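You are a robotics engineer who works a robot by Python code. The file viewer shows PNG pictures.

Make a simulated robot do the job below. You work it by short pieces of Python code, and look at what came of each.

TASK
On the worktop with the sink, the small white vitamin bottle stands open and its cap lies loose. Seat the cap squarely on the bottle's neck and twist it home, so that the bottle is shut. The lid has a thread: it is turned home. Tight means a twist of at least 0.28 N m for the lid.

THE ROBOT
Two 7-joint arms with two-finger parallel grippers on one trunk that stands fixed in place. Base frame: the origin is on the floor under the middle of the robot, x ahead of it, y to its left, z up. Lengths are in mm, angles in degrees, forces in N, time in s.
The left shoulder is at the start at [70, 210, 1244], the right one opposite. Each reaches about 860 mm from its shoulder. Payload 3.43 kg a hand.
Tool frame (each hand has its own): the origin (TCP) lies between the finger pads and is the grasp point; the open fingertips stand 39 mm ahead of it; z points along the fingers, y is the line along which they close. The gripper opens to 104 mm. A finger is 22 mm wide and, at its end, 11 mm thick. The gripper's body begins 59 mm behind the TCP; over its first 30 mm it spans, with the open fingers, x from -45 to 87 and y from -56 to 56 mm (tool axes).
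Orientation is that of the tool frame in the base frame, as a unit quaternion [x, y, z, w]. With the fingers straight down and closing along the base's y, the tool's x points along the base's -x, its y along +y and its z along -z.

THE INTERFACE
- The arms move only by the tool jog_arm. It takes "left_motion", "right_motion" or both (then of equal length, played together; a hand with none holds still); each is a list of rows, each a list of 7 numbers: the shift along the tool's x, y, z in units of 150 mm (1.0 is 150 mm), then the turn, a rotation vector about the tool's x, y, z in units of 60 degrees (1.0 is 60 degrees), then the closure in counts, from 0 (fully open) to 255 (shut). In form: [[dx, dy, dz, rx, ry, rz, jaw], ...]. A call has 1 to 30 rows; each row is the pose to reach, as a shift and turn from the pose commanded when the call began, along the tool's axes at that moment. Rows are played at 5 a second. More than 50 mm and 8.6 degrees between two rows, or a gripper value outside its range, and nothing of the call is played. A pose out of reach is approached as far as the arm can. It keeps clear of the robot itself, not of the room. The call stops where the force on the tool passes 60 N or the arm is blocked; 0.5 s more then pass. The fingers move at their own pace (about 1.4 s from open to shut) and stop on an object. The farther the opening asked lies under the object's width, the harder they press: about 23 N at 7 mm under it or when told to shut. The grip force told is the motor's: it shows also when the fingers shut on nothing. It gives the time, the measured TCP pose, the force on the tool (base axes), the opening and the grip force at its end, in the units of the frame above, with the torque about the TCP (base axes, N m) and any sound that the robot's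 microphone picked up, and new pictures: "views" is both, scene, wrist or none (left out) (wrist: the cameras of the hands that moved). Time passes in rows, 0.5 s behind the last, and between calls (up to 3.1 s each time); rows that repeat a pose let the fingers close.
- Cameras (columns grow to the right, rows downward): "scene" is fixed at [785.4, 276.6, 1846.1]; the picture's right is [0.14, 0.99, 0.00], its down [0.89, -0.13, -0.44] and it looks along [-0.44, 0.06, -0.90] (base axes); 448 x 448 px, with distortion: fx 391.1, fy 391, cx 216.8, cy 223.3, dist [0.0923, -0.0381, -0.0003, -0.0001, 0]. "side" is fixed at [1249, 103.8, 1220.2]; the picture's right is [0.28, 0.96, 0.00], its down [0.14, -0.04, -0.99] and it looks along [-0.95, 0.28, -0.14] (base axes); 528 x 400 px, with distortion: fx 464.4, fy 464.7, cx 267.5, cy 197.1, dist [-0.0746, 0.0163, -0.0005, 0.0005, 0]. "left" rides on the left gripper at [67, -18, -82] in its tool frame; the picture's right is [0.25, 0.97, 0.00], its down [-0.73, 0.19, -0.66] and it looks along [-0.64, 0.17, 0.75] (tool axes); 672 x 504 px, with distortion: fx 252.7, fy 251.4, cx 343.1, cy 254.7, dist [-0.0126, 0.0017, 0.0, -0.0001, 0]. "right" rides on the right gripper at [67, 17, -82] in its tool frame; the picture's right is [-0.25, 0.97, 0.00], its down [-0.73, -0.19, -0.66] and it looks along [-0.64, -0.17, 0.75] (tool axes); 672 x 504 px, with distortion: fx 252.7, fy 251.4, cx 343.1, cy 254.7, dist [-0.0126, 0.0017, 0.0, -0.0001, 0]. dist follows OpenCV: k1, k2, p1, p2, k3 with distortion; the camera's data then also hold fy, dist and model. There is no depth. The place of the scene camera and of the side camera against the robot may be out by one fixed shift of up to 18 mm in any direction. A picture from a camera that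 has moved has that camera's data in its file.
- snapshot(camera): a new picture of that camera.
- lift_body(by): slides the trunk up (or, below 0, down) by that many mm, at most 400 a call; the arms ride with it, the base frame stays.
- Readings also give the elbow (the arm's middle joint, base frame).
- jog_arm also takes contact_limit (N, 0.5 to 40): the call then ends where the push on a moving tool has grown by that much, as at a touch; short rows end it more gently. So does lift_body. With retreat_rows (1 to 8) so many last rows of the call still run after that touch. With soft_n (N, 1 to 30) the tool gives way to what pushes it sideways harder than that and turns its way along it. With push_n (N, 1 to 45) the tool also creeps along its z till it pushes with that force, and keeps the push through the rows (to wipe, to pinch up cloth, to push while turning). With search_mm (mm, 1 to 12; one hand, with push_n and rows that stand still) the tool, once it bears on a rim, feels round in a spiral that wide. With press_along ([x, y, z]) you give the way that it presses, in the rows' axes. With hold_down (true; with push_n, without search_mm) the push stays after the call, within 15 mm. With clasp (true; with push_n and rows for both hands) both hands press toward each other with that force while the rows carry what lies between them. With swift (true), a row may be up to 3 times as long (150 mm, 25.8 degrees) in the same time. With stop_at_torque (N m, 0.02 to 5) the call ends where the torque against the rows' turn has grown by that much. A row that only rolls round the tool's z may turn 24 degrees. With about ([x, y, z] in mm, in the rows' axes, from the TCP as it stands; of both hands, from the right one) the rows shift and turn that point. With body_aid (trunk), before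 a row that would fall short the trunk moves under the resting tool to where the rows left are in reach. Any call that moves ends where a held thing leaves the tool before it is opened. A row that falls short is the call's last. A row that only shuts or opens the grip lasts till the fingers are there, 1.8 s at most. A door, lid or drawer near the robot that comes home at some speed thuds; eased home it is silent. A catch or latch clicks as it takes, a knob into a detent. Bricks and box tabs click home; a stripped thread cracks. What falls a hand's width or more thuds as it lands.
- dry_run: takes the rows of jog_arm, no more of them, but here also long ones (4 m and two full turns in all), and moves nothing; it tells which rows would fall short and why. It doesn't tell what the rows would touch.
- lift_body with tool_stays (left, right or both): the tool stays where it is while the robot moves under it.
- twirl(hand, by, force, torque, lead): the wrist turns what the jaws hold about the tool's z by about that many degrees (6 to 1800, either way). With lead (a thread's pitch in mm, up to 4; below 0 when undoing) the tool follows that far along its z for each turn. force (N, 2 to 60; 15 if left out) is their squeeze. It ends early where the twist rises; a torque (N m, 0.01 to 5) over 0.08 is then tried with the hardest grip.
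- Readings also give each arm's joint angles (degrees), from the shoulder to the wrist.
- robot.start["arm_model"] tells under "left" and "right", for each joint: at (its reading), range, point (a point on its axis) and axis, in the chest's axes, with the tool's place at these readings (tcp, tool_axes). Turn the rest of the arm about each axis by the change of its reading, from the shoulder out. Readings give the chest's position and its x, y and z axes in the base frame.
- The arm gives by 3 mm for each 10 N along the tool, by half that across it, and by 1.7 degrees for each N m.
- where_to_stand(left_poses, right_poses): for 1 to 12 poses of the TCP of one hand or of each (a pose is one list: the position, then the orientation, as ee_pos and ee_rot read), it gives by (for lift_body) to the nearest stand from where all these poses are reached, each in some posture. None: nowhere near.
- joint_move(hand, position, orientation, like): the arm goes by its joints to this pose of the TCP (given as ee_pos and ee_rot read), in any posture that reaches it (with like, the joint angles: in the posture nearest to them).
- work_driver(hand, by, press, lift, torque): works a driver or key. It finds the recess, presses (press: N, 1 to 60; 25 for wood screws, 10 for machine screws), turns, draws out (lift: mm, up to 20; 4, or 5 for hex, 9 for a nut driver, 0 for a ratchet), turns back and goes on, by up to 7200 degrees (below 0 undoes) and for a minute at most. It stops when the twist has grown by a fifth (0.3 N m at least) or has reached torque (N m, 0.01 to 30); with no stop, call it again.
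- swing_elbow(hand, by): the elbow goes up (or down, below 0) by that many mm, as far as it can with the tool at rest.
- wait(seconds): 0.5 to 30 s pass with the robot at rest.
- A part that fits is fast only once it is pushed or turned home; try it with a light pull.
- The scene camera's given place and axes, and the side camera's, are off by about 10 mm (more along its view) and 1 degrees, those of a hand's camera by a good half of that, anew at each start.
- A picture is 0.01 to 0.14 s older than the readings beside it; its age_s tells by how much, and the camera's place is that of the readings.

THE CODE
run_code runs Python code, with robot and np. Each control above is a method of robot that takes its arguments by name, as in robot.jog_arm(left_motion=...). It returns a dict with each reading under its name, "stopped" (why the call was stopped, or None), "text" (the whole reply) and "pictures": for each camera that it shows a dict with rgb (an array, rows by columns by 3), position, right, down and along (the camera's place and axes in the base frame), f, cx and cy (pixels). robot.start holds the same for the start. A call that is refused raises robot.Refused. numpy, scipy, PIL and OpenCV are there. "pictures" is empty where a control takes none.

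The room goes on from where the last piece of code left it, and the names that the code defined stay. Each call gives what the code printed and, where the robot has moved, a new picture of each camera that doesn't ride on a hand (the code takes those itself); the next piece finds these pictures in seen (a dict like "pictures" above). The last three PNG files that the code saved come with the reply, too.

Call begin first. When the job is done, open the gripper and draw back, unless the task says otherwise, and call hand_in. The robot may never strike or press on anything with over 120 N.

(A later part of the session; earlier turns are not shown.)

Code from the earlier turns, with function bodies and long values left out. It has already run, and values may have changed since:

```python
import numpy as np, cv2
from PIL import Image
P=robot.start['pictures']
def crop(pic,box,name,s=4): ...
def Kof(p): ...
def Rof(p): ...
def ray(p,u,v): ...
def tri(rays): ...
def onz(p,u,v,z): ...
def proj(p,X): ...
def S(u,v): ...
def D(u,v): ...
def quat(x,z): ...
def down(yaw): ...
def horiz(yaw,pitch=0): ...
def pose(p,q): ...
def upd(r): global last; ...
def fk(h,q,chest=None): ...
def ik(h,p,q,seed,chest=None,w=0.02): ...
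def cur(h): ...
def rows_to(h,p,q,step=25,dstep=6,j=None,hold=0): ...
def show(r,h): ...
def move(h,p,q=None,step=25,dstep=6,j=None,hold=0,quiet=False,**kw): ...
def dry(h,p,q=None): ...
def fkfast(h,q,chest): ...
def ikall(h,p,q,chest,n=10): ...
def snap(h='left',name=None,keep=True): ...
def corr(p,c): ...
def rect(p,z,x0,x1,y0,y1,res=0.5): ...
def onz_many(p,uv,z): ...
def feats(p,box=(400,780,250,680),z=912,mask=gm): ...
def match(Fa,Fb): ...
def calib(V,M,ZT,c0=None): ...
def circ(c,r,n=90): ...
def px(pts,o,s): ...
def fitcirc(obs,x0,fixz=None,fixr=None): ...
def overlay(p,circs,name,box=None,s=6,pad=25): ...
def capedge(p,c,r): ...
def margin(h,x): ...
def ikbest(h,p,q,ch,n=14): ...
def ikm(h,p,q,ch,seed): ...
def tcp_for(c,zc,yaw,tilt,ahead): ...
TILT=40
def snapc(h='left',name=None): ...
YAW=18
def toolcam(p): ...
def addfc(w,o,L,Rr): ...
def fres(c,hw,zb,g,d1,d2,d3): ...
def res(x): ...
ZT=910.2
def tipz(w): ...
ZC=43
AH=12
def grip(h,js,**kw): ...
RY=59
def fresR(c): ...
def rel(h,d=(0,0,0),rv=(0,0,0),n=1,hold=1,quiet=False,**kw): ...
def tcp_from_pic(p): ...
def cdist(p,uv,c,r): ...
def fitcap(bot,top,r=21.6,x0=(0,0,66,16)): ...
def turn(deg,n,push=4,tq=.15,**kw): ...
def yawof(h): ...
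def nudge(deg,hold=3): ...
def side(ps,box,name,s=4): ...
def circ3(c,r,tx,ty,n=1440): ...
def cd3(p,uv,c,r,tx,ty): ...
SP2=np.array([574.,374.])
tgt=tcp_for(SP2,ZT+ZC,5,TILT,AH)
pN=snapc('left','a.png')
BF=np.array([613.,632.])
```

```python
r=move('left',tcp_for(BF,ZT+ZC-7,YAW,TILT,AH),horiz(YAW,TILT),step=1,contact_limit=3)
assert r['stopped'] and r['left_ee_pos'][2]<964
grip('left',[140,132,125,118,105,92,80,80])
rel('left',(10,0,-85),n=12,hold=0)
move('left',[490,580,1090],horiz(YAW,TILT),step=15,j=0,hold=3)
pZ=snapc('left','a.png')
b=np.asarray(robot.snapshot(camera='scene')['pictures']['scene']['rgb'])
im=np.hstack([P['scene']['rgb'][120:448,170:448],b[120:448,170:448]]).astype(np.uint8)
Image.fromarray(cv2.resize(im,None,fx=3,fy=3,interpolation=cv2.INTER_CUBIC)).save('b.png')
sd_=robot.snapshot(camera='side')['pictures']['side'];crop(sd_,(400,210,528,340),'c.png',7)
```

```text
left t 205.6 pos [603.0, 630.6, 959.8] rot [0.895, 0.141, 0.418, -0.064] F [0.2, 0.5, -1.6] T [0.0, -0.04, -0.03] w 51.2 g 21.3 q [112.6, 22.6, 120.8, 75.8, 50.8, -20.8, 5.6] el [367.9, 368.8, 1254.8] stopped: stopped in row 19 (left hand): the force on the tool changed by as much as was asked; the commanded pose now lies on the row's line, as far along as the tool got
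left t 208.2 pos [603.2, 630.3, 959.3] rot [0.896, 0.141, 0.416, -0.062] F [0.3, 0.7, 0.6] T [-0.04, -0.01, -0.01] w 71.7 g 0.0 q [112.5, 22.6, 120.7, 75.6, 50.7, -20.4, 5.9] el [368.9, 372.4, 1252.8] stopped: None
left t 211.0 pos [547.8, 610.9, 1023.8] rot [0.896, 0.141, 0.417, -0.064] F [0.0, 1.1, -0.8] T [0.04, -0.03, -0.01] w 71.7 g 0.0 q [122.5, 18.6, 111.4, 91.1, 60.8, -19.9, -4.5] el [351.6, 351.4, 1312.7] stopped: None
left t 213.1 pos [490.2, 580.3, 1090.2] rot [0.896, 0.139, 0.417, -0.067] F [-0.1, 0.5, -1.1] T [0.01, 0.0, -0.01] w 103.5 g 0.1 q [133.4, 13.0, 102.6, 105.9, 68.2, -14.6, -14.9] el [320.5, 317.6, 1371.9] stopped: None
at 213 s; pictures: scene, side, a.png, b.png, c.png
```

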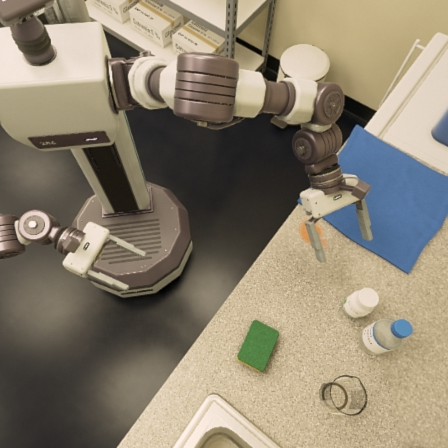

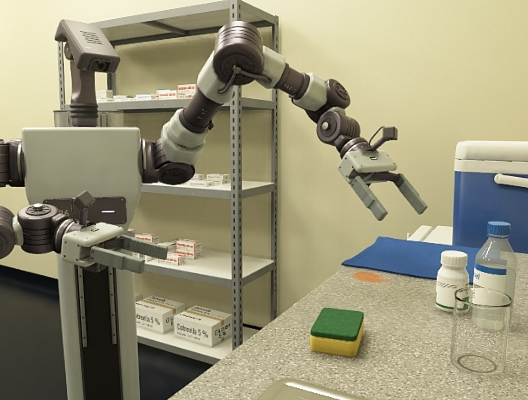

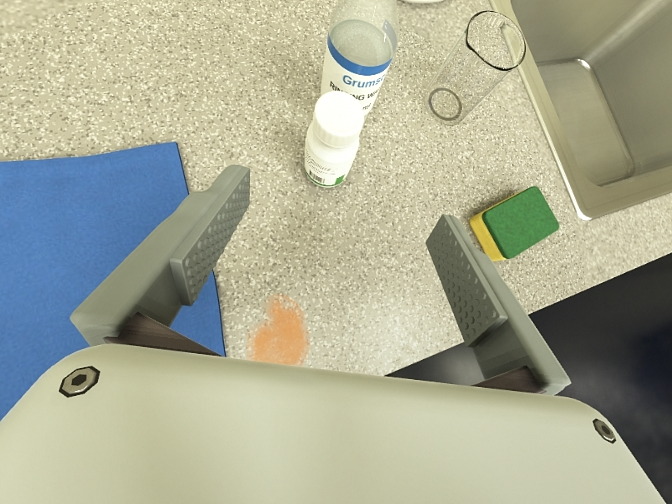

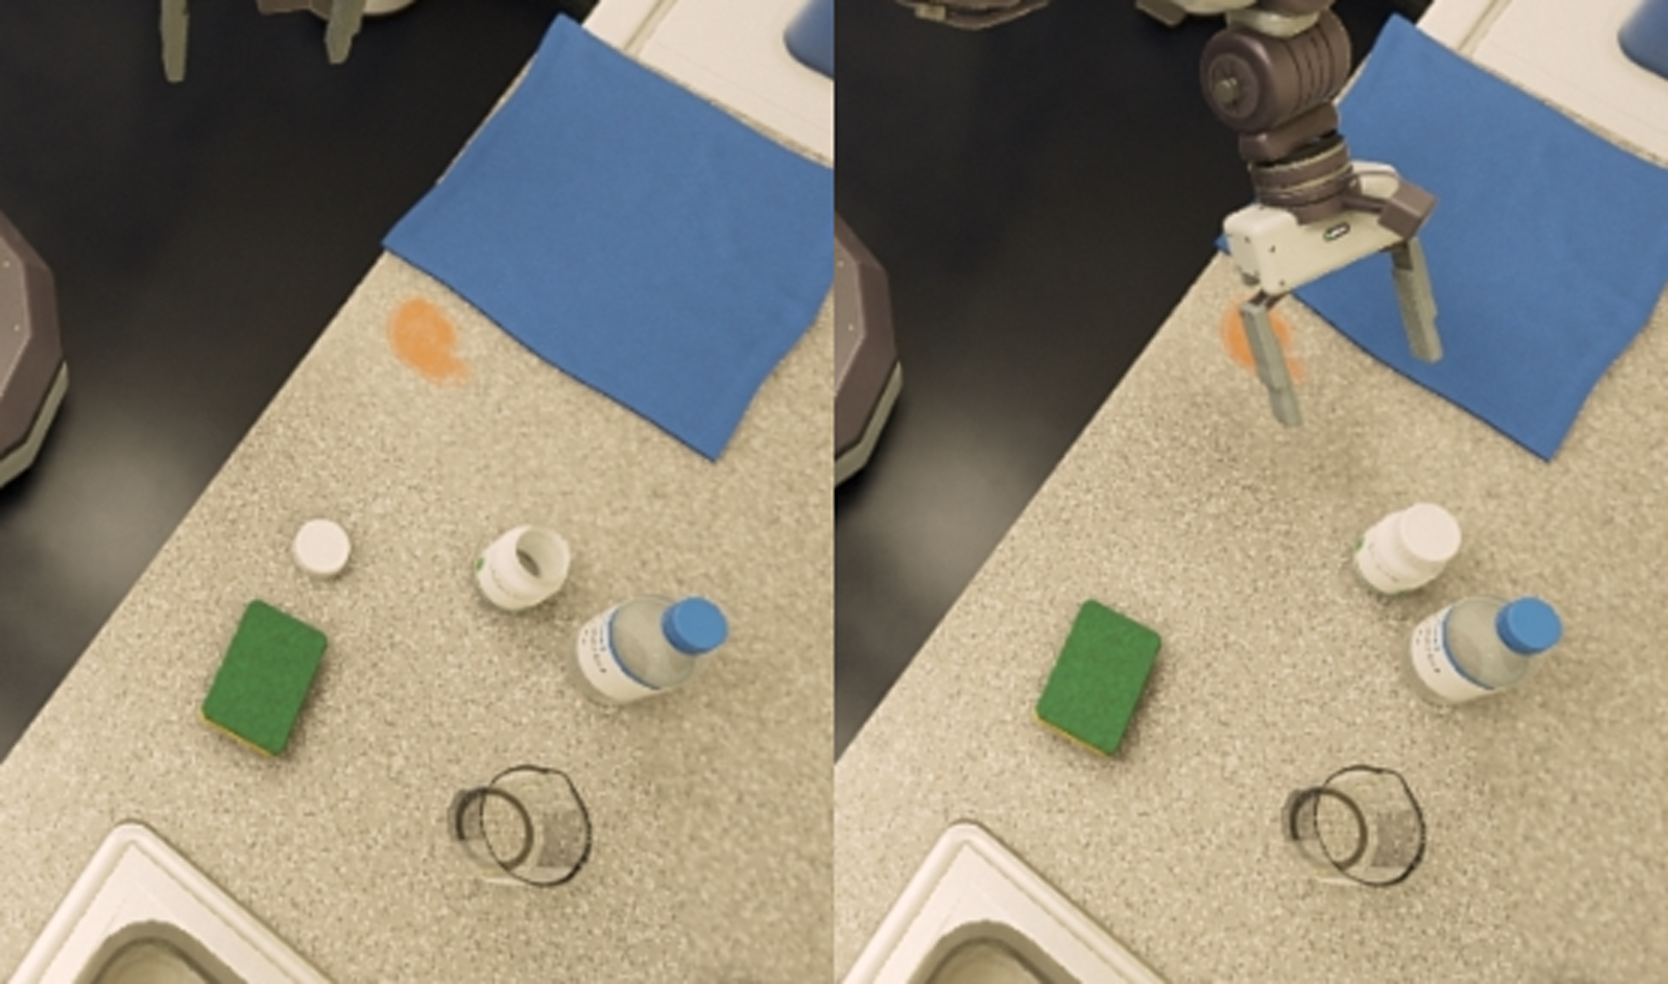

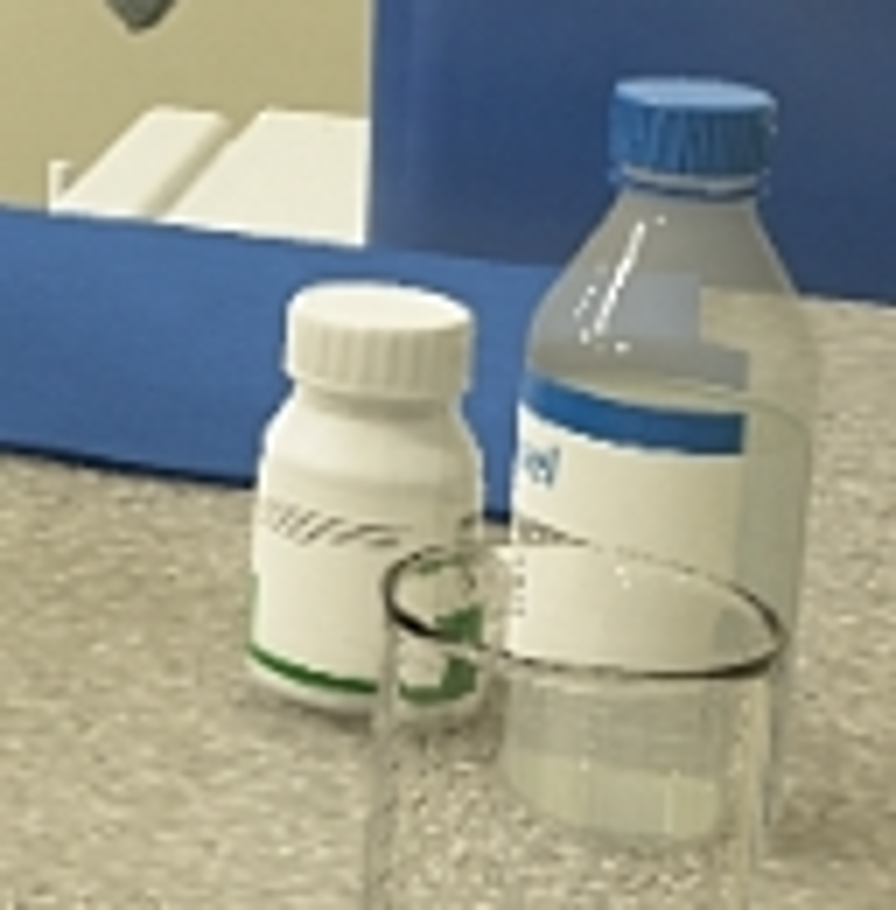

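Request:
hand_in()

```text
Handed in.
```

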